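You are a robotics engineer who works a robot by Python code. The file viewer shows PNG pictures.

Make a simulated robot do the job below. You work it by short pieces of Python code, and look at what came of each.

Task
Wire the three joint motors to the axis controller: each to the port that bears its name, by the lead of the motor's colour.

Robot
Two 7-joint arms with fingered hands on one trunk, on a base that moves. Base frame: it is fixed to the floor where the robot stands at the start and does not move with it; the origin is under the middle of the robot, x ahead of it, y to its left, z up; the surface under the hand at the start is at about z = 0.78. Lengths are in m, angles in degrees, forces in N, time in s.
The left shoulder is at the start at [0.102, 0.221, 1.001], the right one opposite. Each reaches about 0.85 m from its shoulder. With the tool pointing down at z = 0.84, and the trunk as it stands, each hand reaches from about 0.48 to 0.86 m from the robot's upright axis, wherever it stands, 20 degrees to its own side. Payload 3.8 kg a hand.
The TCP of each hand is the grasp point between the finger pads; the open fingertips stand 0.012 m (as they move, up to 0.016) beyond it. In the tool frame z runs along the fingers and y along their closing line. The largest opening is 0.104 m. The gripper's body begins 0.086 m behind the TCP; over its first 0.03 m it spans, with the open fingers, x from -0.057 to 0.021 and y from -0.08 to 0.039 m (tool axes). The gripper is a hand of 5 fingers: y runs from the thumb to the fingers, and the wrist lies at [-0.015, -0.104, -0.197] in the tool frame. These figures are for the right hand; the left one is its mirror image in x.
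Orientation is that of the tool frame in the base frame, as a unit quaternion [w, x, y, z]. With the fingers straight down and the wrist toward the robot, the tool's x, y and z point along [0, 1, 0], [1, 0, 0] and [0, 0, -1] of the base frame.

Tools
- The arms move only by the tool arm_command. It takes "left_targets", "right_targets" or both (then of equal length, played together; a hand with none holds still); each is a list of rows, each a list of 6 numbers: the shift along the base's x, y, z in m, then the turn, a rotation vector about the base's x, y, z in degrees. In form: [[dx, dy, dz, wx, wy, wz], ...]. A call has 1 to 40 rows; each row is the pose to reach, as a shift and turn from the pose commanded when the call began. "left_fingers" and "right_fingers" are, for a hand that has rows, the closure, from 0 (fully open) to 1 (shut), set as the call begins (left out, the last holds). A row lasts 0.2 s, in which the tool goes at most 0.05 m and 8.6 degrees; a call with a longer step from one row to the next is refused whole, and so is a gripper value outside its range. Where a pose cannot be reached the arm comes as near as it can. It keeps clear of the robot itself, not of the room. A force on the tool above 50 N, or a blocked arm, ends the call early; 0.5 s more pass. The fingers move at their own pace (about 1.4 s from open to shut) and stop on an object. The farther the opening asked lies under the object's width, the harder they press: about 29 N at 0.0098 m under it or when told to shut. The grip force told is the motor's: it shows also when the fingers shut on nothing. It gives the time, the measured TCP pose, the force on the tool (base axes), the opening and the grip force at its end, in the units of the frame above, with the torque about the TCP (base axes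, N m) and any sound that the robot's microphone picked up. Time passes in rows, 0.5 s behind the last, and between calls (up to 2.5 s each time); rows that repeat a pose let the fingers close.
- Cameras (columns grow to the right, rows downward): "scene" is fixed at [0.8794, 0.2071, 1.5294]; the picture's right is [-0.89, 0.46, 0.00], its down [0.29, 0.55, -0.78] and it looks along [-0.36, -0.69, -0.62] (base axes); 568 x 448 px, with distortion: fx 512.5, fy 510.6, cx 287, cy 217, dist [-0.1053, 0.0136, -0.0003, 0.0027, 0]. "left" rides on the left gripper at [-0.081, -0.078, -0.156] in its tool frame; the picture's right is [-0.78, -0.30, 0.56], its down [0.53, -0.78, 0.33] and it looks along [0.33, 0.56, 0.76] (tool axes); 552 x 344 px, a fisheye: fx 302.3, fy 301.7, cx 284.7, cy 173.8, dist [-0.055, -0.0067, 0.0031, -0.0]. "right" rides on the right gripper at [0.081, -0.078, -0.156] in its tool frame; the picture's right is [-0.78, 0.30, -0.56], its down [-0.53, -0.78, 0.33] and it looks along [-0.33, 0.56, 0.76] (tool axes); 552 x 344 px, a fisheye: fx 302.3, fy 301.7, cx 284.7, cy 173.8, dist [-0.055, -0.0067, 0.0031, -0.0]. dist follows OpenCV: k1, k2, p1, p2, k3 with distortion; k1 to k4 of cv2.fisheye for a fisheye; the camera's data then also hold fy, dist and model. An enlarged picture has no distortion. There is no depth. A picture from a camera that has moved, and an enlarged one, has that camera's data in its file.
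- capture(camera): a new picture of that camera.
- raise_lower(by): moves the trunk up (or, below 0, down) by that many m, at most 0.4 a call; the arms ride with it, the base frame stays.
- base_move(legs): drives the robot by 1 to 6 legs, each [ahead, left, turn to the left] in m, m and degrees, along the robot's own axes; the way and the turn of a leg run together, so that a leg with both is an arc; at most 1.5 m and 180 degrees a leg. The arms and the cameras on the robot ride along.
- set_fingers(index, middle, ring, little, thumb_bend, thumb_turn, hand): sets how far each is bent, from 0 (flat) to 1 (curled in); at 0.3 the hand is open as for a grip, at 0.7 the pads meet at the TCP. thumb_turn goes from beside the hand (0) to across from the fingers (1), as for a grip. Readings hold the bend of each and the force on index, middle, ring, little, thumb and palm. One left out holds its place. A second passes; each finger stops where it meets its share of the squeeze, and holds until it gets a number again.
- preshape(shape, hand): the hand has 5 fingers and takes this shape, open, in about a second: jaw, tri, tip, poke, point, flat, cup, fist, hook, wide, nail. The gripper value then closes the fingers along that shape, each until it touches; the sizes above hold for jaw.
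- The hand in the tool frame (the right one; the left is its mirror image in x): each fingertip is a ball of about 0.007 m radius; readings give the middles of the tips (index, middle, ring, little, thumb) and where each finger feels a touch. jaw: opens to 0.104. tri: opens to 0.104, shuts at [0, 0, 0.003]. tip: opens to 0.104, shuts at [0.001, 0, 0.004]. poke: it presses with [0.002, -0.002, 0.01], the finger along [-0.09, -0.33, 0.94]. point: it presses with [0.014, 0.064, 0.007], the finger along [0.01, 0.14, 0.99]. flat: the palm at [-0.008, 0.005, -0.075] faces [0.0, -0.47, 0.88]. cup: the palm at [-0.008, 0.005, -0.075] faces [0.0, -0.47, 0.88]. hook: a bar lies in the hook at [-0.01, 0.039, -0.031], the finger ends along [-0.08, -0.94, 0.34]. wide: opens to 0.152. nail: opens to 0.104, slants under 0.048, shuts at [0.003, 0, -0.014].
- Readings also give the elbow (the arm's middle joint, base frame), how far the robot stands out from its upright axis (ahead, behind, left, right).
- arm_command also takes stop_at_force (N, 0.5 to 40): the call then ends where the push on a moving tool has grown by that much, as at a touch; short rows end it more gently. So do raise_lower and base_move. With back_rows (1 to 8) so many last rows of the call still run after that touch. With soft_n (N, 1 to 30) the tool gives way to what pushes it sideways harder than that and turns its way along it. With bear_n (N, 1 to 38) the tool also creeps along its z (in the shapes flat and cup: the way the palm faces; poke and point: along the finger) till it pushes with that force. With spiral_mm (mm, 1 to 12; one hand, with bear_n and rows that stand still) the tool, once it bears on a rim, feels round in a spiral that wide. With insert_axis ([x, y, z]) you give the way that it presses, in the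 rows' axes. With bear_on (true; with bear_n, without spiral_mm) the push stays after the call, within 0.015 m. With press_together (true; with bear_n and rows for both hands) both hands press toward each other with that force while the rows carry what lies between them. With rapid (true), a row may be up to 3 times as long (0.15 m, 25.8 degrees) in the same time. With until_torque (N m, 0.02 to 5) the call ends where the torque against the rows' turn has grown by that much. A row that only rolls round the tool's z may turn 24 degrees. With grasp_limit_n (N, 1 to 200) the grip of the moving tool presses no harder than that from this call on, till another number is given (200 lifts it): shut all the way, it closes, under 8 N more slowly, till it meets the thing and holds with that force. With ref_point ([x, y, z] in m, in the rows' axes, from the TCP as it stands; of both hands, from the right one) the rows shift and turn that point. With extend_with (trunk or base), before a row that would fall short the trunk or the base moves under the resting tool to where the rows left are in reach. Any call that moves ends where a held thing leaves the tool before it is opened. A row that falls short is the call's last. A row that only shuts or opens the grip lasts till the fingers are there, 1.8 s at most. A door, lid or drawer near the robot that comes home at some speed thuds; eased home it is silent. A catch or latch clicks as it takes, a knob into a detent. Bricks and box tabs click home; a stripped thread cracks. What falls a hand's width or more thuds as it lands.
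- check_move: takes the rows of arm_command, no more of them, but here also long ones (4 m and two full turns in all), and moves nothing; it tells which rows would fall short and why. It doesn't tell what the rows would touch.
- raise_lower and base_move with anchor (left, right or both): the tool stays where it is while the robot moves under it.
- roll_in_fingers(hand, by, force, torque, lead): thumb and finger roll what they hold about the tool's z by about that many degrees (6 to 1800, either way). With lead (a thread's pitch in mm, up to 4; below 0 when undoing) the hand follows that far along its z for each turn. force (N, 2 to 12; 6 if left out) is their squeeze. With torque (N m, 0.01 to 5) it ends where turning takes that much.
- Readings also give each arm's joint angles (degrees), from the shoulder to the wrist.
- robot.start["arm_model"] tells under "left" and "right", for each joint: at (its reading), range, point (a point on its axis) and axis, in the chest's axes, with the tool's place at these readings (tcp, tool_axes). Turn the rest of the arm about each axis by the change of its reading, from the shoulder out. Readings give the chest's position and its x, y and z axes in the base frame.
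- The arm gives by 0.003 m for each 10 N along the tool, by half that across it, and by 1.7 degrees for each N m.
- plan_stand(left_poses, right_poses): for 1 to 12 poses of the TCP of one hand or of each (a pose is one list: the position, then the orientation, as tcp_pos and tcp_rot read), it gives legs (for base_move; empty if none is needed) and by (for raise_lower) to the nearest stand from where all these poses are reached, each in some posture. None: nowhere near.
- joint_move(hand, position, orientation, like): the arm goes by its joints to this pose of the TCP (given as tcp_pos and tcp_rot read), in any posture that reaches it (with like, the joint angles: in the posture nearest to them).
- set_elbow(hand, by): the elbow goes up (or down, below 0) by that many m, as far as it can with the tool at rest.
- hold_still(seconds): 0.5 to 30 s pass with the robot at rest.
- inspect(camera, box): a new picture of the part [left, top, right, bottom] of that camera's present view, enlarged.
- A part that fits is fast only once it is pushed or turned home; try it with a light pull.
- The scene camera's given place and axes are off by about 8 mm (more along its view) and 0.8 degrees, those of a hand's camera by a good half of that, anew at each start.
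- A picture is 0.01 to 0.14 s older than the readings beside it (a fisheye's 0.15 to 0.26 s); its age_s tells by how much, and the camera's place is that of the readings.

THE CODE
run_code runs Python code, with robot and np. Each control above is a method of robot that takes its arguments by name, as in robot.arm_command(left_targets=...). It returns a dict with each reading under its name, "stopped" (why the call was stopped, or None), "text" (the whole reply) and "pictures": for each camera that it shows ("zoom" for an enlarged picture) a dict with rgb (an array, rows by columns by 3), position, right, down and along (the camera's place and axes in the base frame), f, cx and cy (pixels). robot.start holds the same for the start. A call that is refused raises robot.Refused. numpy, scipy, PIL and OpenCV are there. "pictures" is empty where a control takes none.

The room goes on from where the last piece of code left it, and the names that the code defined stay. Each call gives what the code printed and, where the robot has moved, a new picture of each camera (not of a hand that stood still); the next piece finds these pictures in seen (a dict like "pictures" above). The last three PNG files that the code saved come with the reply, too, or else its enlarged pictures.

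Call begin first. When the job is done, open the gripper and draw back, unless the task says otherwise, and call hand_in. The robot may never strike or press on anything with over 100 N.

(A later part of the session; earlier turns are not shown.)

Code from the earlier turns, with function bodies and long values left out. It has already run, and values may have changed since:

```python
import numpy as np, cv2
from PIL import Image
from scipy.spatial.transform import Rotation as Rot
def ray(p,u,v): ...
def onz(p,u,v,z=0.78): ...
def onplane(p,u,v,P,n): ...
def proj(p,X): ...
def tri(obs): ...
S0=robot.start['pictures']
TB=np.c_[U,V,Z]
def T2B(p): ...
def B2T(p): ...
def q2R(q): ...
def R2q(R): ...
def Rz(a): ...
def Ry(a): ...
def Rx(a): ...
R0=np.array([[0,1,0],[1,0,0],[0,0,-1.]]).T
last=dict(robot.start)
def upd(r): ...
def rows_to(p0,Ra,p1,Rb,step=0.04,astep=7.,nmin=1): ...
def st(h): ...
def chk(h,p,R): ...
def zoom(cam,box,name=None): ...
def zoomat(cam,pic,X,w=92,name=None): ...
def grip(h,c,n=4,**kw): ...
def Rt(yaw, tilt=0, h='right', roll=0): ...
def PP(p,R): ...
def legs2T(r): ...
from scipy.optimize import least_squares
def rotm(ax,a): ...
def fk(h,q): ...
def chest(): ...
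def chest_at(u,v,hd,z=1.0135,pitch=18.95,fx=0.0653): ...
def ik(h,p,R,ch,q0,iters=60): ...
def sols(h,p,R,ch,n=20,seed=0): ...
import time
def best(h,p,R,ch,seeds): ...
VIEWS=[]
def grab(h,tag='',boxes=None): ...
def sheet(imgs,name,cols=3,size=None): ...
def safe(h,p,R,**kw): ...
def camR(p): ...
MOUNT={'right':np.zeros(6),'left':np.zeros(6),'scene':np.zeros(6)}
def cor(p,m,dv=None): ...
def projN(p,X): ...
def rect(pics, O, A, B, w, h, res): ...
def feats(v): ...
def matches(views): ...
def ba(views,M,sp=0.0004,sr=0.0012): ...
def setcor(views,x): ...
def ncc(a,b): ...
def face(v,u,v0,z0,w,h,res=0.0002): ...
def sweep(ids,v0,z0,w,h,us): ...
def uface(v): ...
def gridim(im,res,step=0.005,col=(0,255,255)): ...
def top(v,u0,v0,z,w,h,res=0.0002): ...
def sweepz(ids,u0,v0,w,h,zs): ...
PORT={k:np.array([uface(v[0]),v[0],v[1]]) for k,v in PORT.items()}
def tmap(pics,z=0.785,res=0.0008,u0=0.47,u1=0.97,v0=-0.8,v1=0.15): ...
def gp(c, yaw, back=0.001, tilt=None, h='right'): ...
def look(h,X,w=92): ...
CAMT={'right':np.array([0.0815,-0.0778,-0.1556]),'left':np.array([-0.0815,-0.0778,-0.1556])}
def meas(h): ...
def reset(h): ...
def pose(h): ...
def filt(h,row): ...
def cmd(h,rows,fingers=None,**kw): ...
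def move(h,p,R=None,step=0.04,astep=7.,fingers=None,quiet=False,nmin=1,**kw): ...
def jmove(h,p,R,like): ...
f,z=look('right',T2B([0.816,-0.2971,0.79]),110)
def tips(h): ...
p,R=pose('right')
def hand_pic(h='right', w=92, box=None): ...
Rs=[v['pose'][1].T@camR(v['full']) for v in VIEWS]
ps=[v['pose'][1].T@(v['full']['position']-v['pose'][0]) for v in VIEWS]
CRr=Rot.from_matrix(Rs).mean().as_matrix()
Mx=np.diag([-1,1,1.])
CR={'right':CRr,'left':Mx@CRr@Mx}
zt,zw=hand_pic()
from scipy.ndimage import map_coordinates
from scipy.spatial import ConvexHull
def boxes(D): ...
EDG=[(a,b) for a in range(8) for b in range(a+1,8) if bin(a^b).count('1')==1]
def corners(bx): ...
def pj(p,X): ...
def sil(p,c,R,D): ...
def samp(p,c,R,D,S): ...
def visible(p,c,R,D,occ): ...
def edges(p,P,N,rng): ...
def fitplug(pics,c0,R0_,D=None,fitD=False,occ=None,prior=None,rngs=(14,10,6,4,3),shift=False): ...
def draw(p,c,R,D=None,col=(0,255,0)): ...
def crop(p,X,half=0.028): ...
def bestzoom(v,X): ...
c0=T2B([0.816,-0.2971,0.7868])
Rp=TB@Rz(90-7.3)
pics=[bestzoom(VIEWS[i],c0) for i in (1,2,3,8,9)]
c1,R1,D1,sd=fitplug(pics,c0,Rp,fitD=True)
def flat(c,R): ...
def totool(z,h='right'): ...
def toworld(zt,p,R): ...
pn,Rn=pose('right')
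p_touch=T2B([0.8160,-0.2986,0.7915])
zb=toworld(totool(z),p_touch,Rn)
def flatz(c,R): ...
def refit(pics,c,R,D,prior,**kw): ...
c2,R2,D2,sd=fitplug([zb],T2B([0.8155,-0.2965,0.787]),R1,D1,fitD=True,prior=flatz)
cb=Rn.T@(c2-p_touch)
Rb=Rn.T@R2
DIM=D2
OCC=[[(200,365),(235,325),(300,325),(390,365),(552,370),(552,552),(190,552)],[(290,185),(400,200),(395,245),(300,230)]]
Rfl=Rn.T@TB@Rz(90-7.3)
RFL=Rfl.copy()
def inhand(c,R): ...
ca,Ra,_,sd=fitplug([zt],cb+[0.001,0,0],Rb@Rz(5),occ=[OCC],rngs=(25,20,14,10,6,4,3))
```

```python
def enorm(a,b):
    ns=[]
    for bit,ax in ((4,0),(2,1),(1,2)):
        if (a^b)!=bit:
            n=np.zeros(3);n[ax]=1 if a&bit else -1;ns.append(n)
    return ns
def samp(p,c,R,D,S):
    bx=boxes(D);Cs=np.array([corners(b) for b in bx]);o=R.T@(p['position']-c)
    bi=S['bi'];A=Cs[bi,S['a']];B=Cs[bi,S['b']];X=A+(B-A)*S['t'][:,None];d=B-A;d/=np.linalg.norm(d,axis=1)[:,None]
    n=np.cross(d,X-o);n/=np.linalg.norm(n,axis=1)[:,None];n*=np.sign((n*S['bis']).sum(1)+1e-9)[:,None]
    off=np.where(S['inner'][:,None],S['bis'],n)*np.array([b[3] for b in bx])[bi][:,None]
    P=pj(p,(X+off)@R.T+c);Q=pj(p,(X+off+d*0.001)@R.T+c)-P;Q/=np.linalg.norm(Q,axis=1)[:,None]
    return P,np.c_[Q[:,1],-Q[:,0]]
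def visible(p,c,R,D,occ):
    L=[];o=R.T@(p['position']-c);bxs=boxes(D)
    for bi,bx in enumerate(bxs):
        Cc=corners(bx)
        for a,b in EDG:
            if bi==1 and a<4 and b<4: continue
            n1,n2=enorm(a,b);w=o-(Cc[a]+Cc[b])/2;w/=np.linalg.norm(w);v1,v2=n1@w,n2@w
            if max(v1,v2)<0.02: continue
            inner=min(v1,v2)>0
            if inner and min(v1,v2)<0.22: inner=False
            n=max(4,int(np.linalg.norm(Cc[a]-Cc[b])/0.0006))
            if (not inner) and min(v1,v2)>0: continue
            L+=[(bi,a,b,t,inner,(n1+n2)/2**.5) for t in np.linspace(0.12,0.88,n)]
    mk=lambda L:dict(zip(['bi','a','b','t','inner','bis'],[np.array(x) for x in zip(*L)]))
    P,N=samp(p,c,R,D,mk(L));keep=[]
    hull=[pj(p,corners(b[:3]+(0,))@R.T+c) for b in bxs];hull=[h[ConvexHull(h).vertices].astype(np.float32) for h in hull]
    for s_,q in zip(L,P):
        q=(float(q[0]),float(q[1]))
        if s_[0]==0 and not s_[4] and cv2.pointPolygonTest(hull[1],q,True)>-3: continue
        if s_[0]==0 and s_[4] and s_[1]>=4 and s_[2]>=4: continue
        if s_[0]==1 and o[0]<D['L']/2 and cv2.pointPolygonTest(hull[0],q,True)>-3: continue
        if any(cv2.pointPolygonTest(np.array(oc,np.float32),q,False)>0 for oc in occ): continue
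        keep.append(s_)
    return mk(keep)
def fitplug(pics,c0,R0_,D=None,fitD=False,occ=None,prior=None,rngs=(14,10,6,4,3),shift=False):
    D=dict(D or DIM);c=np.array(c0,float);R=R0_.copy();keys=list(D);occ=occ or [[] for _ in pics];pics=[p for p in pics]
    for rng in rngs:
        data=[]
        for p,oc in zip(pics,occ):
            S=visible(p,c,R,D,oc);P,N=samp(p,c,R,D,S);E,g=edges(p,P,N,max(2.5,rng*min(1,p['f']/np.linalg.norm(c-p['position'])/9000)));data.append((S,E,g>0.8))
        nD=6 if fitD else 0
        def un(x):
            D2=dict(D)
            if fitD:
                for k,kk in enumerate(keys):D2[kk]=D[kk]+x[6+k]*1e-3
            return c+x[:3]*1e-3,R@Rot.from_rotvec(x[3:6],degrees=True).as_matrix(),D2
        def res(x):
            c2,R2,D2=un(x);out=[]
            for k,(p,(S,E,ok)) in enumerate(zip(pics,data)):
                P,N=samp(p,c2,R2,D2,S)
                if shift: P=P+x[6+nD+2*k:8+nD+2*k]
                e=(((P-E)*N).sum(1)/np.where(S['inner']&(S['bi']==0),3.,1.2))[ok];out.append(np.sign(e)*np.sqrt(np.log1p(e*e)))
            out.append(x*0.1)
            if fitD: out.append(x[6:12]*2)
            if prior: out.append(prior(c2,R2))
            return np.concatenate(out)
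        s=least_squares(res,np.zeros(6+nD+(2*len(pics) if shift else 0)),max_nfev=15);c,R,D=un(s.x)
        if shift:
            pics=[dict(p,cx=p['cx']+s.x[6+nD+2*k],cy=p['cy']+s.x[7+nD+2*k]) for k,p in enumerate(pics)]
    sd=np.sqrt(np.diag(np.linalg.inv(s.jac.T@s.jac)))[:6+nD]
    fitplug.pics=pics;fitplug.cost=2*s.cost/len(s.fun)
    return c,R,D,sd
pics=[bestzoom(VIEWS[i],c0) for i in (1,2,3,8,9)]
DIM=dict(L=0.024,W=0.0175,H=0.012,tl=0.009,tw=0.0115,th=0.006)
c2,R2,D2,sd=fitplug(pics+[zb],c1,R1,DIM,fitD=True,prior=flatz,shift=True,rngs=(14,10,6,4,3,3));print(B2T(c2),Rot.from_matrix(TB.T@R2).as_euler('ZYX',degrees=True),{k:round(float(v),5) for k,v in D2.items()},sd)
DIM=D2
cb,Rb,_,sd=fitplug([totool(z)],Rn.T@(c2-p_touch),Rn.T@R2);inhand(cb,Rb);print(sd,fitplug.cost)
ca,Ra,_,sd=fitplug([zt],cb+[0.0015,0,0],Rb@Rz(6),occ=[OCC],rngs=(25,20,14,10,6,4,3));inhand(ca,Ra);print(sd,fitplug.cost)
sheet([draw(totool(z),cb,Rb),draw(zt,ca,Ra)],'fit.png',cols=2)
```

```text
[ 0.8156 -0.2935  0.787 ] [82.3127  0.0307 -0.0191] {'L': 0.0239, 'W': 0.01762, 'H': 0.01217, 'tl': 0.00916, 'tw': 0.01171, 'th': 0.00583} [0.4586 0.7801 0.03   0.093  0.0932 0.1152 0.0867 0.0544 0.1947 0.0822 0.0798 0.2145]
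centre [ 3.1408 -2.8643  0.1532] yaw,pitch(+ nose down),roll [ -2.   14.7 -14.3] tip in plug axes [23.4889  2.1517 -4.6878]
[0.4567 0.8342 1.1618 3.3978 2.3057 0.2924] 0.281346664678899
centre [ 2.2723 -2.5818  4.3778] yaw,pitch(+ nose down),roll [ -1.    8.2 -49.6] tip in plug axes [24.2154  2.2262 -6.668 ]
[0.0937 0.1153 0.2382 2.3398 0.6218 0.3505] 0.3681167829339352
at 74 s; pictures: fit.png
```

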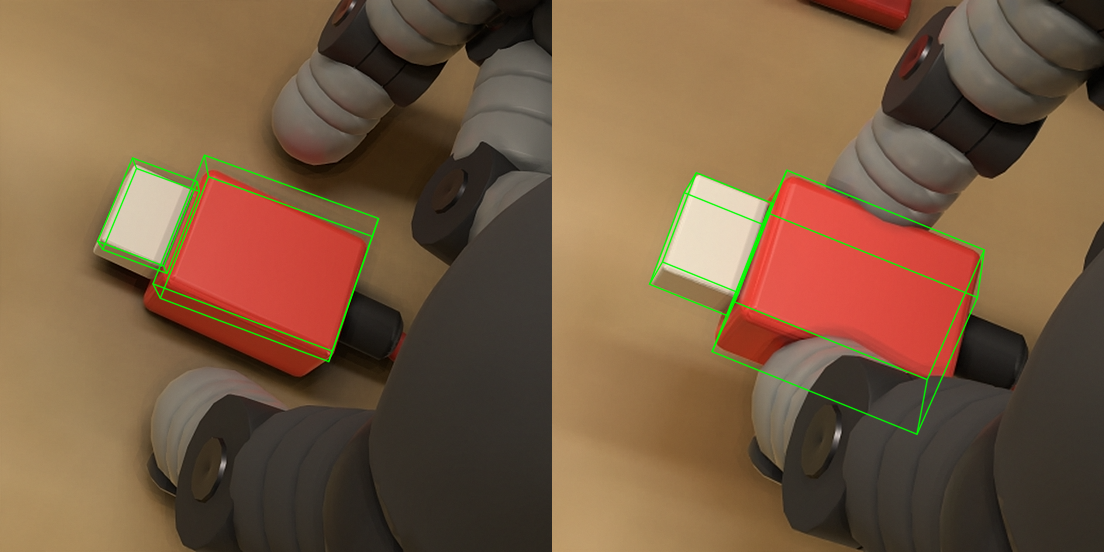

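```python
DIM=dict(L=0.0239,W=0.0176,H=0.0121,tl=0.0091,tw=0.0117,th=0.0058)
def score(p,c,R,occ):
    S=visible(p,c,R,DIM,occ);P,N=samp(p,c,R,DIM,S);E,g=edges(p,P,N,1.0)
    return float(np.mean(np.sqrt(np.minimum(g,6))))
def multifit(p,c0,R0_,occ=(),prior=None,n=10,sp=0.0012,sr=(3,4,5),seed=0,rngs=(18,12,7,4,3)):
    rg=np.random.default_rng(seed);out=[];edges(p,np.array([[9.,9]]),np.array([[1.,0]]),1)
    for k in range(n):
        c=c0+(k>0)*rg.normal(0,sp,3);R=R0_@Rot.from_rotvec((k>0)*rg.normal(0,1,3)*sr,degrees=True).as_matrix()
        try:
            c,R,_,sd=fitplug([p],c,R,occ=[occ],prior=prior,rngs=rngs);out.append((score(p,c,R,occ),c,R,sd))
        except Exception as e: pass
    out.sort(key=lambda o:-o[0]);print('scores',[round(o[0],2) for o in out]);return out
def hprior(c,R):
    e=Rot.from_matrix(RFL.T@R).as_rotvec(degrees=True);return np.r_[e/[4,6,10],(c-[0.001,0,0.0055])/0.002]
t0=time.time()
ztb=totool(z)
o=multifit(ztb,np.array([0.0005,0,0.0055]),RFL,prior=hprior,n=5);_,cb,Rb,sd=o[0];inhand(cb,Rb);print(sd)
o=multifit(zt,np.array([0.0015,0,0.0055]),RFL@Rz(5),OCC,prior=hprior,n=8);_,ca,Ra,sd=o[0]
for oo in o[:3]:inhand(oo[1],oo[2])
print(sd,time.time()-t0)
sheet([draw(ztb,cb,Rb),draw(zt,ca,Ra)],'fit.png',cols=2)
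```

```text
scores [1.36, 1.35, 1.12, 0.89, 0.87]
centre [1.5325 0.0404 4.9091] yaw,pitch(+ nose down),roll [  5.1  -1.1 -18.9] tip in plug axes [23.7051  1.8305 -3.9358]
[0.1554 0.1668 0.365  0.4473 2.5929 0.146 ]
scores [2.23, 2.23, 2.23, 2.23, 2.23, 1.95, 1.42, 0.55]
centre [ 2.1788 -2.3754  4.7268] yaw,pitch(+ nose down),roll [ 3.1 -1.1 -0.3] tip in plug axes [24.3397  3.5068 -3.5942]
centre [ 2.1828 -2.3927  4.7086] yaw,pitch(+ nose down),roll [ 3.1 -1.2 -0.2] tip in plug axes [24.338   3.5284 -3.5382]
centre [ 2.174  -2.3737  4.7386] yaw,pitch(+ nose down),roll [ 3.1 -1.1 -0.2] tip in plug axes [24.3382  3.5024 -3.6037]
[0.0867 0.107  0.1999 0.4551 0.8942 0.3604] 8.073039770126343
at 74 s; pictures: fit.png
```

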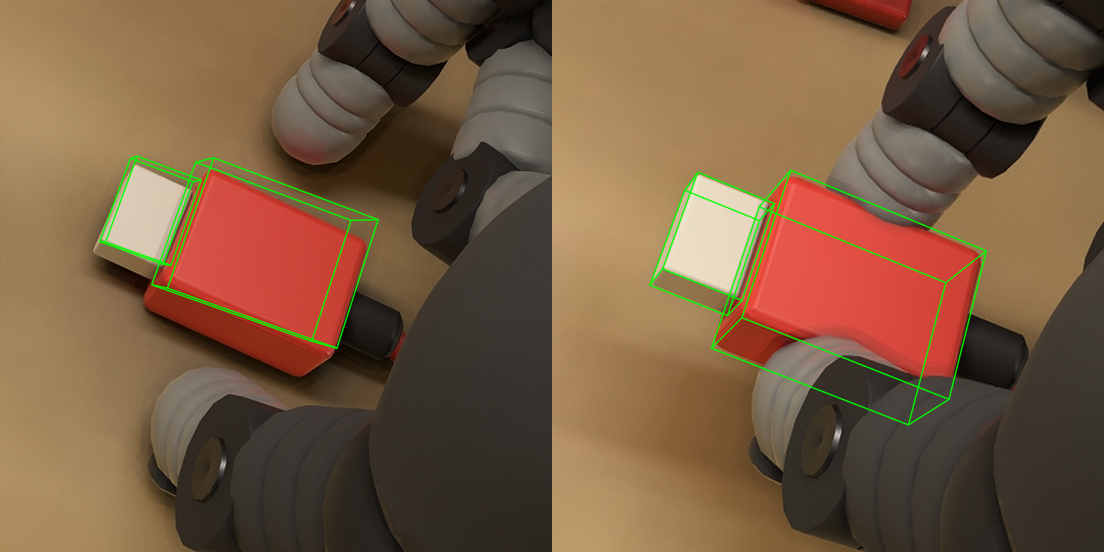

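```python
o=multifit(ztb,np.array([0.001,-0.002,0.0055]),RFL,prior=hprior,n=5,sp=0.0007);_,cb,Rb,sd=o[0];inhand(cb,Rb);print(sd)
def balls(im,p,L,r=0.007):
    for X in L:
        u,v=proj(p,X);rad=r*p['f']/((np.array(X)-p['position'])@p['along']);cv2.circle(im,(int(u),int(v)),int(rad),(0,255,255),1,cv2.LINE_AA)
    return im
a=balls(draw(ztb,cb,Rb),ztb,[[-0.0004,0.0243,0.0037],[0,-0.0237,0.0032]])
b=balls(draw(zt,ca,Ra),zt,[[0.0027,0.0136,0.0043],[0.0008,-0.014,0.0033]])
sheet([a,b],'fit.png',cols=2)
print(MOUNT)
```

```text
scores [2.27, 2.27, 2.27, 2.27, 2.27]
centre [ 1.3781 -3.0862  5.2388] yaw,pitch(+ nose down),roll [-0.  -1.   0.2] tip in plug axes [23.7299  3.0906 -4.3504]
[0.0827 0.0776 0.1734 0.3136 0.6543 0.2746]
{'right': array([ 0.001 ,  0.0005,  0.0027,  0.0013,  0.0013, -0.0014]), 'left': array([0., 0., 0., 0., 0., 0.]), 'scene': array([0., 0., 0., 0., 0., 0.])}
at 74 s; pictures: fit.png
```

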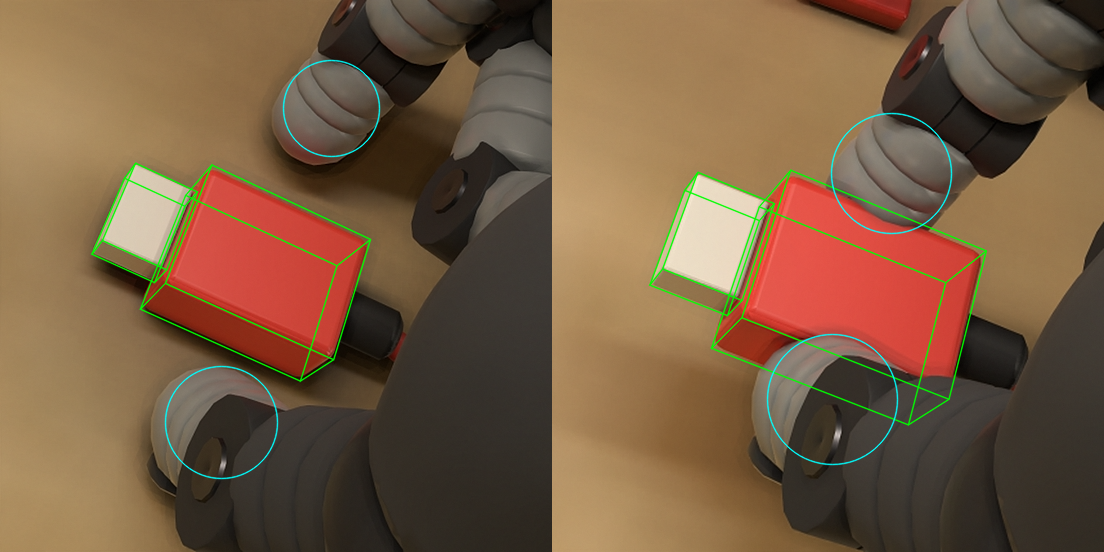

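```python
RPORT=TB@Rz(-0.56);NP=RPORT[:,0]
HELD=dict(R=RFL@Rz(2.6),tip=RFL@np.array([0.0243,0.0030,-0.0037]))
def inspose(port,gap,dv=0,dz=0):
    R=RPORT@HELD['R'].T;tip=T2B(PORT[port])+RPORT@np.array([-gap,dv,dz]);return tip-R@HELD['tip'],R
def tipnow(port):
    p,R=pose('right');return RPORT.T@(p+R@HELD['tip']-T2B(PORT[port]))*1000
p,R=inspose('red',0.035);safe('right',p+[0,0,0.005],R,astep=5);tips('right')
p,R=inspose('red',0.025);move('right',p,R,step=0.004);print(tipnow('red'))
zt,zw=hand_pic()
o=multifit(zt,ca,Ra,OCC,prior=hprior,n=3,sp=0.0007);_,ca,Ra,sd=o[0];inhand(ca,Ra)
sheet([draw(zt,ca,Ra)],'fit.png',cols=1)
```

```text
right T [ 0.8216 -0.2641  0.8298] x [ 0.9635 -0.0572  0.2615] z [ 0.2612 -0.0126 -0.9652] F [ 0.  -0.5 -0.5] w 0.0116 g 12.5 elb [ 0.636  -0.4465  1.108 ] J [99.7, 34.0, -106.6, 82.8, -109.9, 106.5, -9.7]
  w 0.0116 g 12.5 ff [13.0, 0.0, 0.0, 0.1, 12.8, 0.0] idx [0.0027, 0.0136, 0.0043] th [0.0012, -0.0137, 0.003] touch [[0.0025, 0.0091, 0.0039], None, None, None, [0.0018, -0.0093, 0.0034]]
right T [ 0.8318 -0.2647  0.8237] x [ 0.9651 -0.0554  0.2558] z [ 0.2554 -0.0132 -0.9667] F [ 0.4 -0.7  0.7] w 0.0116 g 12.9 elb [ 0.6362 -0.4414  1.1028] J [99.1, 33.0, -106.8, 79.5, -110.2, 105.3, -11.9]
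[-24.6326   0.1297  -0.5921]
scores [2.09, 2.08, 2.07]
centre [ 1.6988 -1.0824  6.9953] yaw,pitch(+ nose down),roll [ 0.6 -2.   0.5] tip in plug axes [24.4767  1.3223 -5.5884]
at 80 s; pictures: scene, right, fit.png
```

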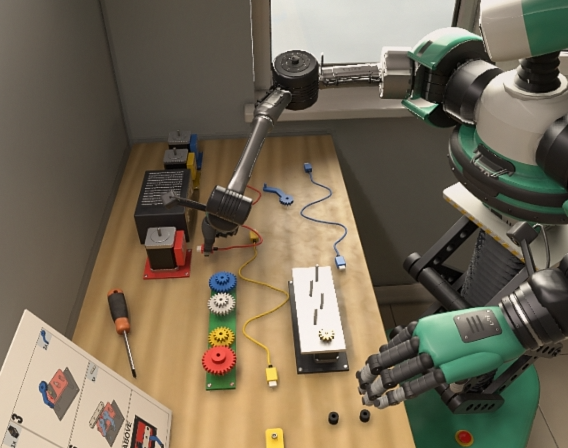

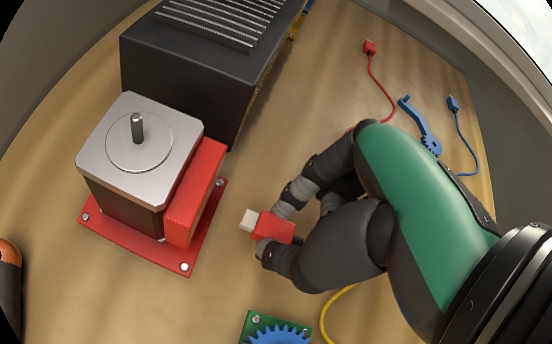

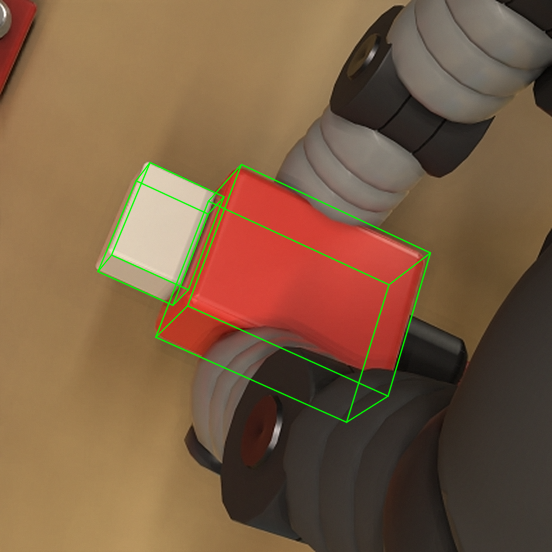

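```python
def Rleft(yaw=0,pit=0):
    Rl=np.c_[[0,0,-1.],[1,0,0],[0,-1,0]]
    return TB@Rz(yaw)@Rx(pit)@Rl
for cam,yaw,pit in [([0.70,0.20,1.0],10,0),([0.68,0.22,1.0],15,0),([0.68,0.22,1.0],25,0)]:
    R=Rleft(yaw,pit);p=T2B(cam)-R@CAMT['left'];print(B2T(p),np.linalg.det(R))
    print(ik('left',p,R,chest(),last['left_joint angles']))
    fake=toworld(dict(S0['left'],position=CAMT['left'],right=CR['left'][:,0],down=CR['left'][:,1],along=CR['left'][:,2]),p,R)
    print([proj(fake,T2B(PORT[k])).round() for k in ('red','SHOULDER','blue')])
    chk('left',p,R)
```

```text
[0.8036 0.0603 0.9185] 1.0
(array([  49.5367,    5.3198,   -3.2337,   57.4659,  -90.0076,   65.0532, -169.    ]), np.float64(0.026289211197821315), array([0.3488, 0.0923, 0.9137]))
[array([345., 280.]), array([376., 292.]), array([405., 303.])]
left hand would fall short: row 12, 13 (row 12: joint 7 at its end (1 is at the shoulder); short by 0.022 m and 6.0 degrees; another posture of the arm reaches the last pose; with extend_with the robot looks for a place from which the rows are in reach)
left fingertips at the last pose, as now bent (base frame): [[0.818, -0.278, 0.924], [0.819, -0.279, 0.907], [0.821, -0.275, 0.89], [0.822, -0.256, 0.875], [0.705, -0.25, 0.918]]
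[0.7954 0.0898 0.9185] 0.9999999999999998
(array([  47.3708,    7.0206,   -0.9447,   59.8585,  -90.0077,   63.1279, -169.    ]), np.float64(0.02020192473008344), array([0.3372, 0.0979, 0.9068]))
[array([357., 294.]), array([386., 308.]), array([414., 320.])]
left hand would fall short: row 12, 13 (row 12: joint 7 at its end (1 is at the shoulder); short by 0.008 m and 3.0 degrees; another posture of the arm reaches the last pose; with extend_with the robot looks for a place from which the rows are in reach)
left fingertips at the last pose, as now bent (base frame): [[0.824, -0.242, 0.924], [0.824, -0.243, 0.907], [0.826, -0.239, 0.89], [0.826, -0.22, 0.875], [0.708, -0.225, 0.918]]
[0.8163 0.1119 0.9185] 1.0000000000000002
(array([  46.6798,    7.4821,   -2.3548,   60.2699,  -90.0075,   52.5849, -169.    ]), np.float64(0.013744629009865582), array([0.3341, 0.0983, 0.9046]))
[array([375., 337.]), array([403., 352.]), array([430., 365.])]
left hand would fall short: row 13 (row 13: joint 7 at its end (1 is at the shoulder); short by 0.013 m and 4.0 degrees; another posture of the arm reaches the last pose; with extend_with the robot looks for a place from which the rows are in reach)
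left fingertips at the last pose, as now bent (base frame): [[0.852, -0.22, 0.924], [0.853, -0.221, 0.907], [0.854, -0.217, 0.89], [0.851, -0.198, 0.875], [0.735, -0.223, 0.918]]
at 80 s; pictures: scene
```

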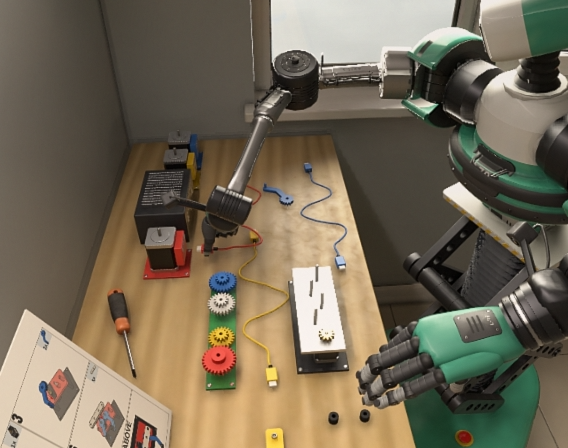

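```python
def fakecam(h,p,R): return toworld(dict(S0[h],position=CAMT[h],right=CR[h][:,0],down=CR[h][:,1],along=CR[h][:,2]),p,R)
R=Rleft(8,25);p=T2B([0.69,0.21,1.03])-R@CAMT['left'];print(B2T(p))
print(ik('left',p,R,chest(),last['left_joint angles']))
print([proj(fakecam('left',p,R),T2B(PORT[k])).round() for k in ('red','SHOULDER','blue')])
t=chk('left',p,R)['text']
if 'every row is in reach' in t:
    upd(robot.preshape(shape='fist',hand='left'))
    move('left',p+[0,0,0.05],R);move('left',p,R,step=0.015,stop_at_force=8)
    LOBS=(p,R)
    f,zl=look('left',T2B(PORT['red']-[0.02,0,0]),92);Image.fromarray(zl['rgb']).save('z1.png')
```

```text
[0.7819 0.1153 0.8904]
(array([  55.242 ,   22.1446,  -22.6121,   61.6408,  -90.0043,   62.7026, -169.    ]), np.float64(0.029095182643669518), array([0.3254, 0.1629, 0.9452]))
[array([442., 215.]), array([475., 221.]), array([505., 226.])]
left hand would fall short: row 9, 10 (row 9: joint 7 at its end (1 is at the shoulder); short by 0.019 m and 4.0 degrees; another posture of the arm reaches the last pose; with extend_with the robot looks for a place from which the rows are in reach)
left fingertips at the last pose, as now bent (base frame): [[0.819, -0.222, 0.894], [0.821, -0.217, 0.879], [0.825, -0.206, 0.865], [0.828, -0.183, 0.859], [0.707, -0.189, 0.889]]
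at 80 s; pictures: scene
```

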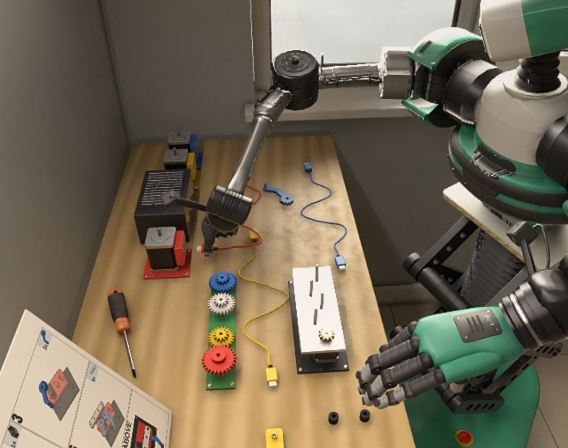

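```python
R=Rleft(3,15);p=T2B([0.69,0.21,1.015])-R@CAMT['left'];print(B2T(p))
q,e,el=ik('left',p,R,chest(),[65,40,-40,65,90,-60,0]);print(q,e,el)
print([proj(fakecam('left',p,R),T2B(PORT[k])).round() for k in ('red','SHOULDER','blue')])
upd(robot.preshape(shape='fist',hand='left'))
move('left',T2B([0.56,0.22,1.10]),TB@Ry(-15)@R0)
p1=T2B([0.64,0.16,1.08])
q1,e,el=ik('left',p1,R,chest(),q);print(q1,e,el)
jmove('left',p1,R,q1)
LOBS=(p,R)
if safe('left',p+[0,0,0.05],R):
    move('left',p,R,step=0.015,stop_at_force=8)
    f,zl=look('left',T2B(PORT['red']-[0.02,0,0]),92);Image.fromarray(zl['rgb']).save('z1.png')
```

```text
[0.7745 0.085  0.896 ]
[ 62.6847  19.6119 -32.4817  42.614  114.7808 -66.7859  -6.4527] 0.0002016201703511751 [0.3538 0.1571 0.9691]
[array([392., 217.]), array([424., 224.]), array([454., 232.])]
left T [0.5603 0.2198 1.1002] x [-0.      1.      0.0001] z [ 0.2589  0.0001 -0.9659] F [ 0.7 -0.1  0. ] w 0.0 g 0.0 elb [0.1069 0.2753 1.1389] J [113.3, 84.0, -78.1, 117.5, -88.3, 60.6, -166.1]
[ 56.1778  48.7302 -22.0062  81.5956 122.8134 -71.7949  21.041 ] 0.0001936153570908646 [0.2346 0.2468 0.9997]
left T [0.639  0.1595 1.0795] x [-0.0139  0.2584 -0.9659] z [ 0.0471 -0.9648 -0.2588] F [ 0.4  0.1 -0.2] w 0.0 g 0.1 elb [0.2047 0.2775 1.0912] J [83.8, 64.2, -69.0, 81.4, 154.8, -59.1, 4.7]
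left T [0.7743 0.0853 0.9465] x [-0.0138  0.2569 -0.9663] z [ 0.0511 -0.965  -0.2573] F [ 0.3 -0.2  0.6] w 0.0 g 0.0 elb [0.3395 0.1991 1.0105] J [72.2, 30.3, -57.5, 50.9, 138.1, -58.1, -4.2]
left T [0.7747 0.0848 0.8964] x [-0.0137  0.2574 -0.9662] z [ 0.051  -0.9649 -0.2578] F [-0.1 -0.9 -0.3] w 0.0 g 0.0 elb [0.3515 0.1794 0.9962] J [69.1, 25.8, -55.5, 42.7, 137.8, -60.6, -11.3]
at 92 s; pictures: scene, left, z1.png
```

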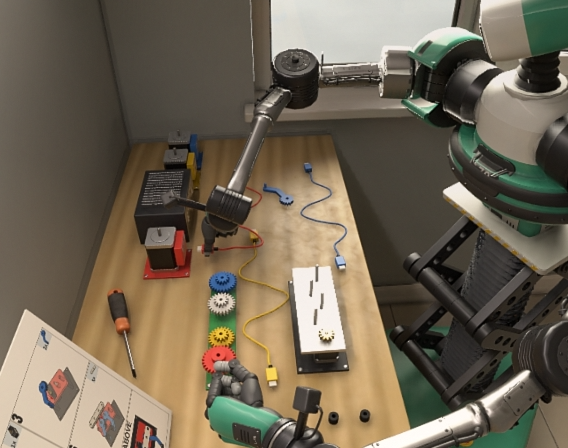

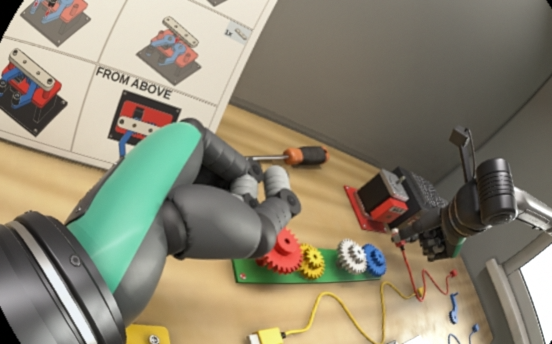

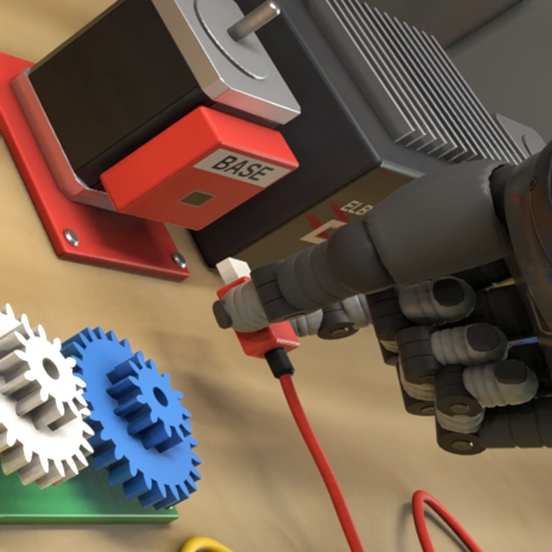

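```python
REF=[v for v in VIEWS]
def localize(h,boxes=None,focus=None,sp=0.001,sr=0.002):
    full=robot.capture(camera=h)['pictures'][h]
    if boxes is None: boxes=[[20,40,170,190],[130,20,280,170],[20,170,170,320],[130,150,280,300],[240,10,390,160]]
    v=dict(h=h,full=full,zs=[zoom(h,b) for b in boxes]);v['ft']=feats(v)
    Ms=[]
    for rv in REF:
        for m in matches([v,rv]):
            c=rv['c'][0];Ms.append((m[2],c['position'],np.c_[c['right'],c['down'],c['along']]@m[3]))
    DA=np.array([m[0] for m in Ms]);O=np.array([m[1] for m in Ms]);B=np.array([m[2] for m in Ms])
    def res(x,raw=False):
        c=cor(full,MOUNT[h],x);a=DA@np.c_[c['right'],c['down'],c['along']].T;nn=np.cross(a,B);nn/=np.linalg.norm(nn,axis=1)[:,None]
        e=((O-c['position'])*nn).sum(1)
        if raw: return e
        e=e/0.0003;return np.r_[np.sign(e)*np.sqrt(np.log1p(e*e)),x/([sp]*3+[sr]*3)]
    x=least_squares(lambda x:np.r_[res(x,True)/0.001,x/([sp]*3+[sr]*3)],np.zeros(6),loss='soft_l1',x_scale=0.002).x
    s=least_squares(res,x,x_scale=0.002);x=s.x
    print('loc',h,len(Ms),'med',np.median(np.abs(res(x,True))).round(5),'dv',B2T(x[:3])*1000,x[3:]*1000,'sd',np.sqrt(np.diag(np.linalg.inv(s.jac.T@s.jac)))*1000)
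    v['dv']=x;v['c']=[cor(p,MOUNT[h],x) for p in [full]+v['zs']]
    return v
vr=localize('right')
zr=cor(zoom('right',[225,180,317,272]),MOUNT['right'],vr['dv'])
zl2=dict(zl);d=np.array([196.2,198.3])-proj(zl,T2B(PORT['red']));print(d);zl2['cx']+=d[0];zl2['cy']+=d[1]
Rcam=np.c_[zr['right'],zr['down'],zr['along']];Rw=Rcam@np.c_[zt['right'],zt['down'],zt['along']].T;pw=zr['position']-Rw@zt['position']
print('tcp by vision',B2T(pw),'est',B2T(pose('right')[0]))
OCCL=[[(208,300),(240,280),(262,262),(420,200),(420,330),(290,330),(255,335),(215,335)]]
cw,Rpw,_,sd=fitplug([zr,zl2],pw+Rw@ca,Rw@Ra,occ=[OCC,OCCL],rngs=(10,7,5,3,3))
def rel(c,R,port):
    tip=c+R[:,0]*(DIM['L']/2+DIM['tl']);t=RPORT.T@(tip-T2B(PORT[port]));e=Rot.from_matrix(RPORT.T@R).as_euler('ZYX',degrees=True)
    print('tip from port mm',(t*1000).round(2),'yaw,pitch(+down),roll',e.round(1));return t,e
rel(pw+Rw@ca,Rw@Ra,'red');rel(cw,Rpw,'red');print(sd)
def portbox(im,p,port):
    X=T2B(PORT[port])+np.array([[0,a*0.00675,b*0.00375] for a,b in ((1,1),(1,-1),(-1,-1),(-1,1))])@RPORT.T
    cv2.polylines(im,[(pj(p,X)*16).astype(np.int32)],True,(0,255,255),1,cv2.LINE_AA,4);return im
def up(p,X,half=0.03,size=600):
    q=crop(p,X,half);k=size/max(q['rgb'].shape[:2]);q['rgb']=cv2.resize(q['rgb'],None,fx=k,fy=k,interpolation=cv2.INTER_CUBIC);q['f']*=k;q['cx']=(q['cx']+.5)*k-.5;q['cy']=(q['cy']+.5)*k-.5;return q
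ul=up(zl2,T2B(PORT['red']-[0.025,0,0]),0.04)
sheet([draw(zr,cw,Rpw),portbox(draw(ul,cw,Rpw),ul,'red')],'fit.png',cols=2)
```

```text
loc right 59 med 0.00217 dv [ 0.2614 -0.138   1.0625] [-1.485   1.4155 -2.4977] sd [0.3905 0.3284 0.5244 1.5884 1.1038 0.5573]
[-20.1377  -6.043 ]
tcp by vision [ 0.8313 -0.265   0.8261] est [ 0.8318 -0.2647  0.8237]
tip from port mm [-25.07  -1.93  -0.11] yaw,pitch(+down),roll [-2.1 -1.9  0.4]
tip from port mm [-26.55  -0.96  -0.59] yaw,pitch(+down),roll [-1.1 -2.4 -1.3]
[0.0349 0.0448 0.0713 0.4344 0.331  0.1936]
at 92 s; pictures: fit.png
```

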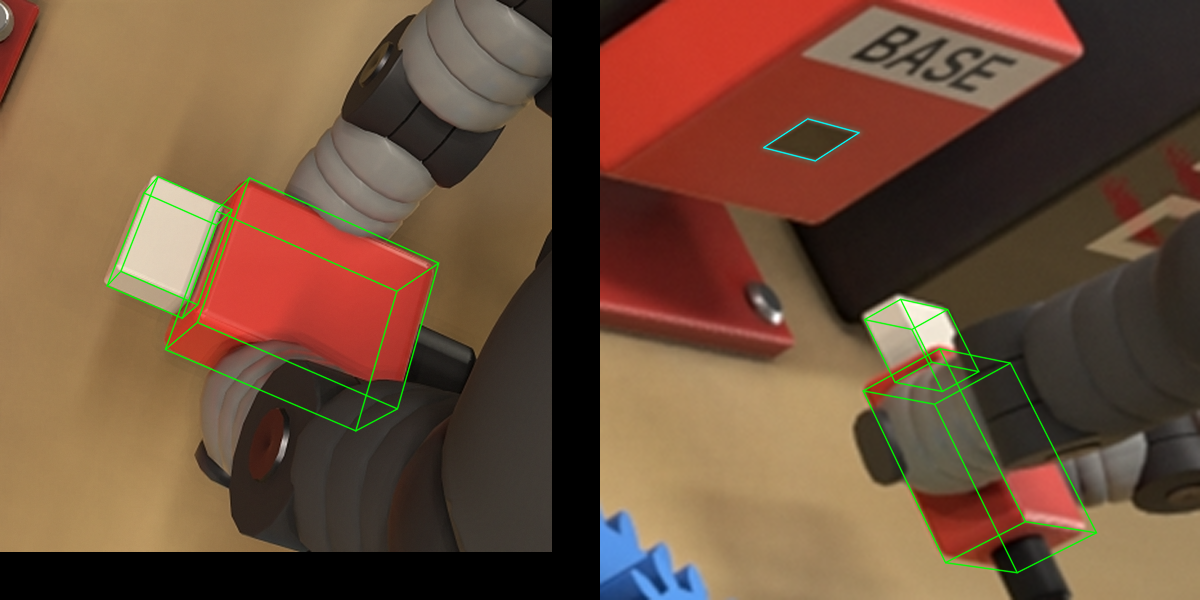

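```python
print(zr['cx'],zr['cy'],zr['f'],zt['cx'],zt['cy'],zt['f'])
def nudge(d,rot=(0,0,0),step=0.004,about=None,**kw):
    # d in port axes (mm); rot = yaw,pitch,roll change (deg) about the tongue's tip
    p,R=pose('right');dR=RPORT@Rot.from_euler('ZYX',rot,degrees=True).as_matrix()@RPORT.T
    tip=p+R@HELD['tip'];R2=dR@R;p2=tip+RPORT@np.array(d)*1e-3-R2@HELD['tip']
    return move('right',p2,R2,step=step,**kw)
nudge([21,1.3,0.4],(1.5,1.5,0),stop_at_force=3);tips('right')
zt,zr=hand_pic()
o=multifit(zt,ca,Ra,OCC,prior=hprior,n=3,sp=0.0007);_,ca,Ra,sd=o[0];inhand(ca,Ra)
p,R=pose('right');cw,Rpw=p+R@ca,R@Ra;rel(cw,Rpw,'red')
f,zl=look('left',T2B(PORT['red']-[0.02,0,0]),92);zl2=dict(zl);zl2['cx']+=d[0];zl2['cy']+=d[1]
ul=up(zl2,T2B(PORT['red']-[0.012,0,0]),0.03)
zz=cor(zoom('right',[170,140,300,280]),MOUNT['right'])
sheet([draw(zt,ca,Ra),zz['rgb'],ul['rgb'],portbox(draw(ul,cw,Rpw),ul,'red')],'fit.png',cols=2)
```

```text
358.4 -34.9 1699.2 358.4 -34.9 1699.2
right T [ 0.8529 -0.2643  0.8251] x [ 0.9724 -0.0295  0.2315] z [ 0.2314 -0.0059 -0.9728] F [ 0.6 -0.1 -0.6] w 0.0123 g 13.6 elb [ 0.6369 -0.4292  1.1109] J [99.8, 31.1, -107.9, 73.7, -109.8, 103.0, -17.8]
  w 0.0123 g 13.6 ff [13.1, 0.0, 0.1, 0.0, 12.9, 0.0] idx [0.0003, 0.0114, 0.004] th [0.0014, -0.0145, 0.0029] touch [[0.0002, 0.0091, 0.0041], None, None, None, [0.0005, -0.0098, 0.0028]]
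scores [2.1, 2.1, 1.14]
centre [ 0.1611 -1.6591  7.0277] yaw,pitch(+ nose down),roll [ 2.5 -4.1 -1. ] tip in plug axes [22.9402  2.5939 -5.25  ]
tip from port mm [-5.14  0.95 -1.37] yaw,pitch(+down),roll [ 1.5 -2.6 -1. ]
at 94 s; pictures: scene, right, fit.png
```

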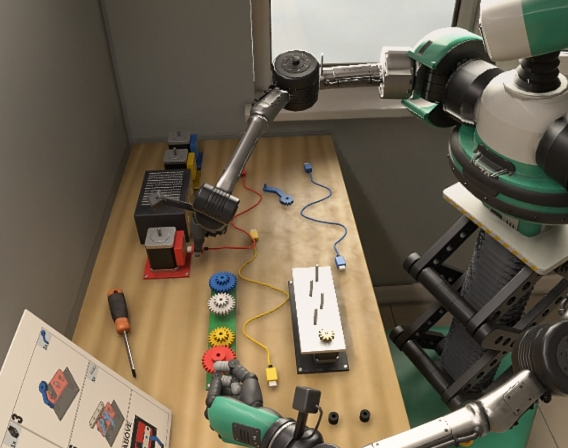

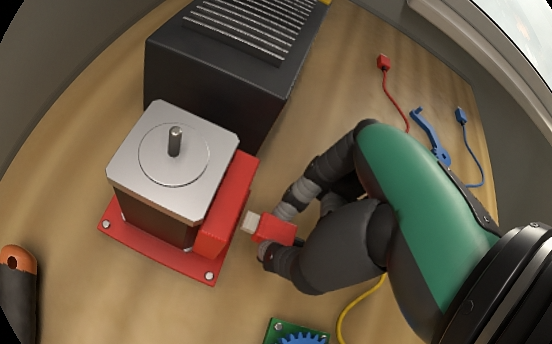

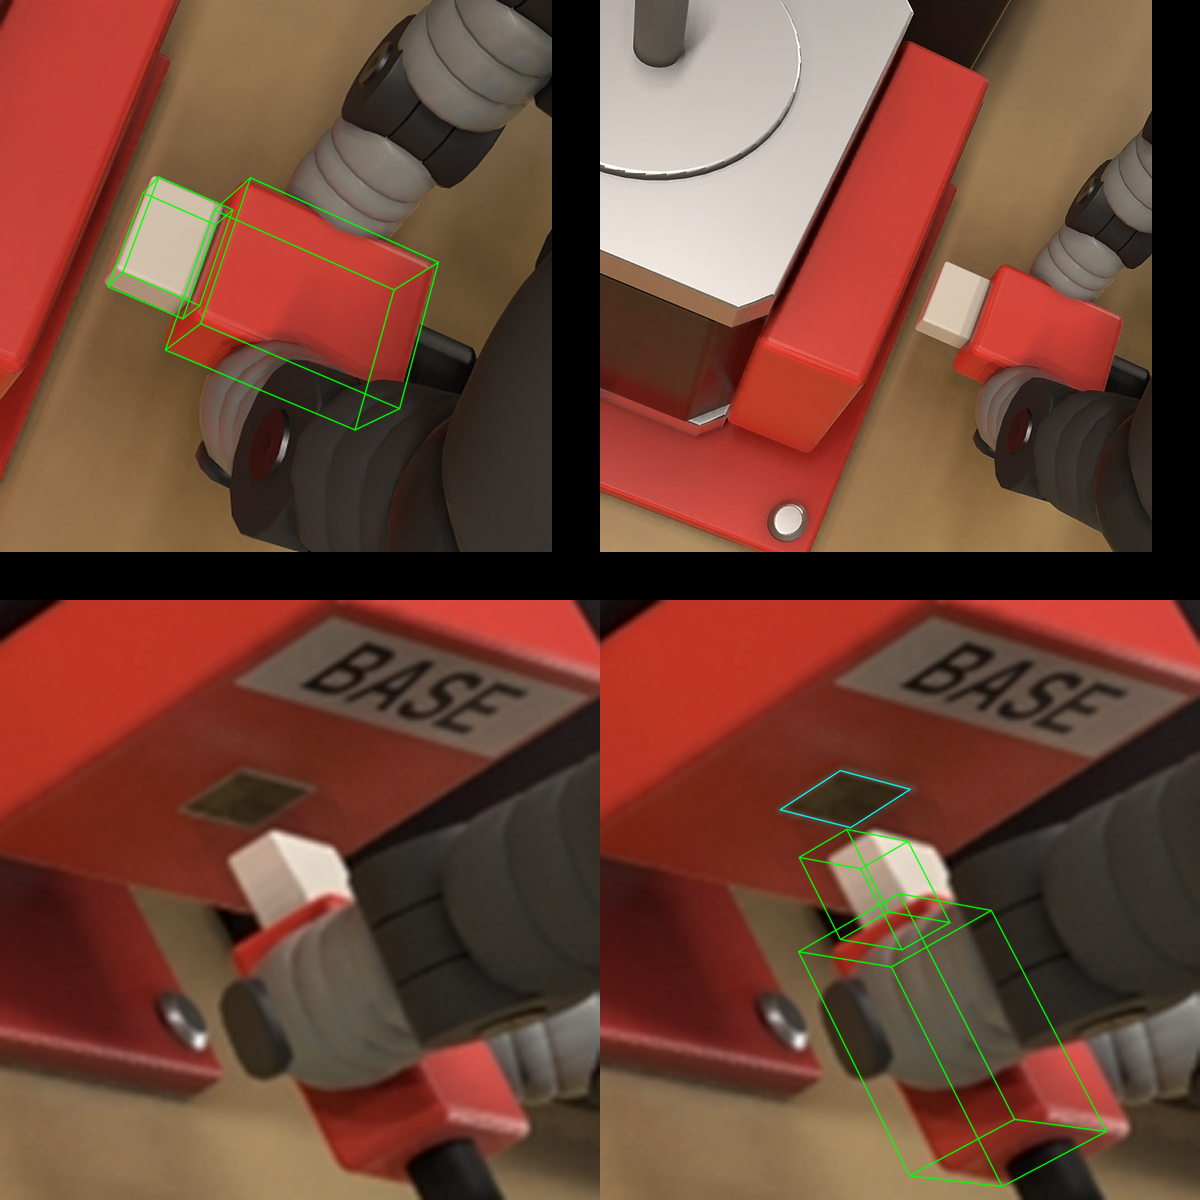

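```python
Pr=T2B(PORT['red'])
Xc=Pr+np.array([[0,0.0268,0.028],[0,-0.0268,0.028],[0,0.0268,-0.016]])@RPORT.T
print(pj(zz,Xc).round(1))
def shiftcam(p,X,uv,rot=True):
    # move the camera sideways so that points X land on pixels uv
    def res(t): return np.r_[(pj(dict(p,position=p['position']+t*1e-3),X)-uv).ravel()/2,t/1.5]
    t=least_squares(res,np.zeros(3)).x;print('cam shift',B2T(t).round(2),res(t)[:-3].round(1)*2);return t*1e-3
t=shiftcam(zz,Xc,np.array([[263,379],[389,80],[209,454]]))
zr2=dict(zr,position=zr['position']+t)
def joint(zr2,zl2,c,R,occl):
    best=None
    ray_=(c-zr2['position']);ray_/=np.linalg.norm(ray_)
    for s_ in (-0.004,-0.002,0,0.002):
        cc,RR,_,sd=fitplug([zr2,zl2],c+s_*ray_,R,occ=[OCC,occl],rngs=(12,8,5,3,3));sc=score(zr2,cc,RR,OCC)+score(zl2,cc,RR,occl)
        if best is None or sc>best[0]:best=(sc,cc,RR)
    print('score',best[0]);return best[1:]
def occ_left(zl2,c,R):
    # thumb covers the middle of the body
    X=c+np.array([[0.0085,0.009,-0.009],[0.0085,0.009,0.008],[0.012,-0.009,0.02],[-0.009,-0.009,0.02],[-0.009,0.009,0.008],[-0.009,0.009,-0.009]])@R.T
    return [pj(zl2,X)]
Rcam=np.c_[zr2['right'],zr2['down'],zr2['along']];Rw=Rcam@np.c_[zt['right'],zt['down'],zt['along']].T;pw=zr2['position']-Rw@zt['position']
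print('tcp by vision',B2T(pw),'est',B2T(pose('right')[0]))
cw,Rpw=joint(zr2,zl2,pw+Rw@ca,Rw@Ra,occ_left(zl2,cw,Rpw));rel(cw,Rpw,'red');inhand(Rw.T@(cw-pw),Rw.T@Rpw)
sheet([draw(zr2,cw,Rpw),portbox(draw(ul,cw,Rpw),ul,'red')],'fit.png',cols=2)
```

```text
[[275.4 380.9]
 [400.5  83.4]
 [221.8 446.7]]
cam shift [-1.8  -1.32 -1.25] [-1.6  3.4  1.4  1.2  1.  -5.4]
tcp by vision [ 0.8501 -0.2665  0.8248] est [ 0.8529 -0.2643  0.8251]
score 4.2347806203259495
tip from port mm [-7.02 -0.32  0.55] yaw,pitch(+down),roll [ 0.5 -1.3 -0.9]
centre [ 1.6361 -2.965   4.5977] yaw,pitch(+ nose down),roll [ 1.4 -2.6 -0.9] tip in plug axes [23.7897  3.4775 -3.0654]
at 94 s; pictures: fit.png
```

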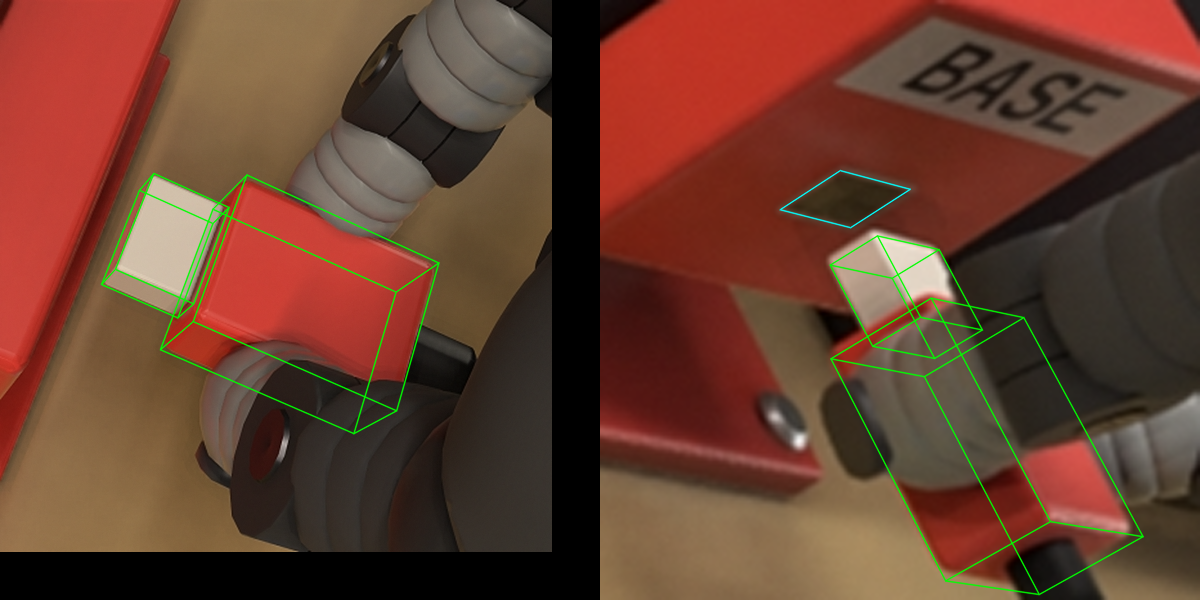

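```python
nudge([3,0.3,-0.5],(0,1.0,0))
p_s=pose('right')[0]
def fpush(): return (RPORT.T@np.array(last['right_force'])).round(1)
r=nudge([16,0,0],step=0.001,stop_at_force=4);tips('right');print('went',RPORT.T@(pose('right')[0]-p_s)*1000,fpush());print(r['text'].split('\n')[-2:],[k for k in r if 'sound' in k])
def both(port,name='z1.png',off=0.012):
    zt,zr=hand_pic();f,zl=look('left',T2B(PORT[port]-[0.02,0,0]),92);zl2=dict(zl);zl2['cx']+=d[0];zl2['cy']+=d[1]
    ul=up(zl2,T2B(PORT[port]-[off,0,0]),0.035);sheet([zt['rgb'],ul['rgb']],name,cols=2);return zt,zr,zl2,ul
zt,zr,zl2,ul=both('red')
```

```text
right T [ 0.856  -0.2644  0.8253] x [ 0.9761 -0.0293  0.2153] z [ 0.2152 -0.0049 -0.9765] F [-0.4  0.5 -0.2] w 0.0123 g 12.9 elb [ 0.6377 -0.4285  1.1061] J [99.7, 30.5, -107.7, 71.9, -109.2, 102.9, -19.5]
STOPPED stopped in row 9 (right hand): the force on the tool changed by as much as was asked; the commanded pose now lies on the row's line, as far along as the tool got
right T [ 0.8604 -0.2639  0.8263] x [ 0.9757 -0.0264  0.2176] z [ 0.2175 -0.005  -0.976 ] F [-2.   1.   0.3] w 0.0111 g 27.4 elb [ 0.6359 -0.4211  1.1066] J [99.5, 29.7, -107.7, 69.9, -109.4, 102.5, -20.7]
  w 0.0111 g 27.4 ff [26.5, 0.0, 0.0, 0.0, 26.3, 0.0] idx [0.0003, 0.0114, 0.004] th [0.0006, -0.0137, 0.0031] touch [[0.0007, 0.0088, 0.0041], None, None, None, [-0.0008, -0.009, 0.0031]]
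went [4.4627 0.5784 0.9532] [-2.1  1.   0.3]
['chest axes: [[0.985, 0.0, -0.1723], [0.0, 1.0, 0.0], [0.1723, 0.0, 0.985]]', "stopped in row 9 (right hand): the force on the tool changed by as much as was asked; the commanded pose now lies on the row's line, as far along as the tool got"] []
at 97 s; pictures: scene, right, z1.png
```

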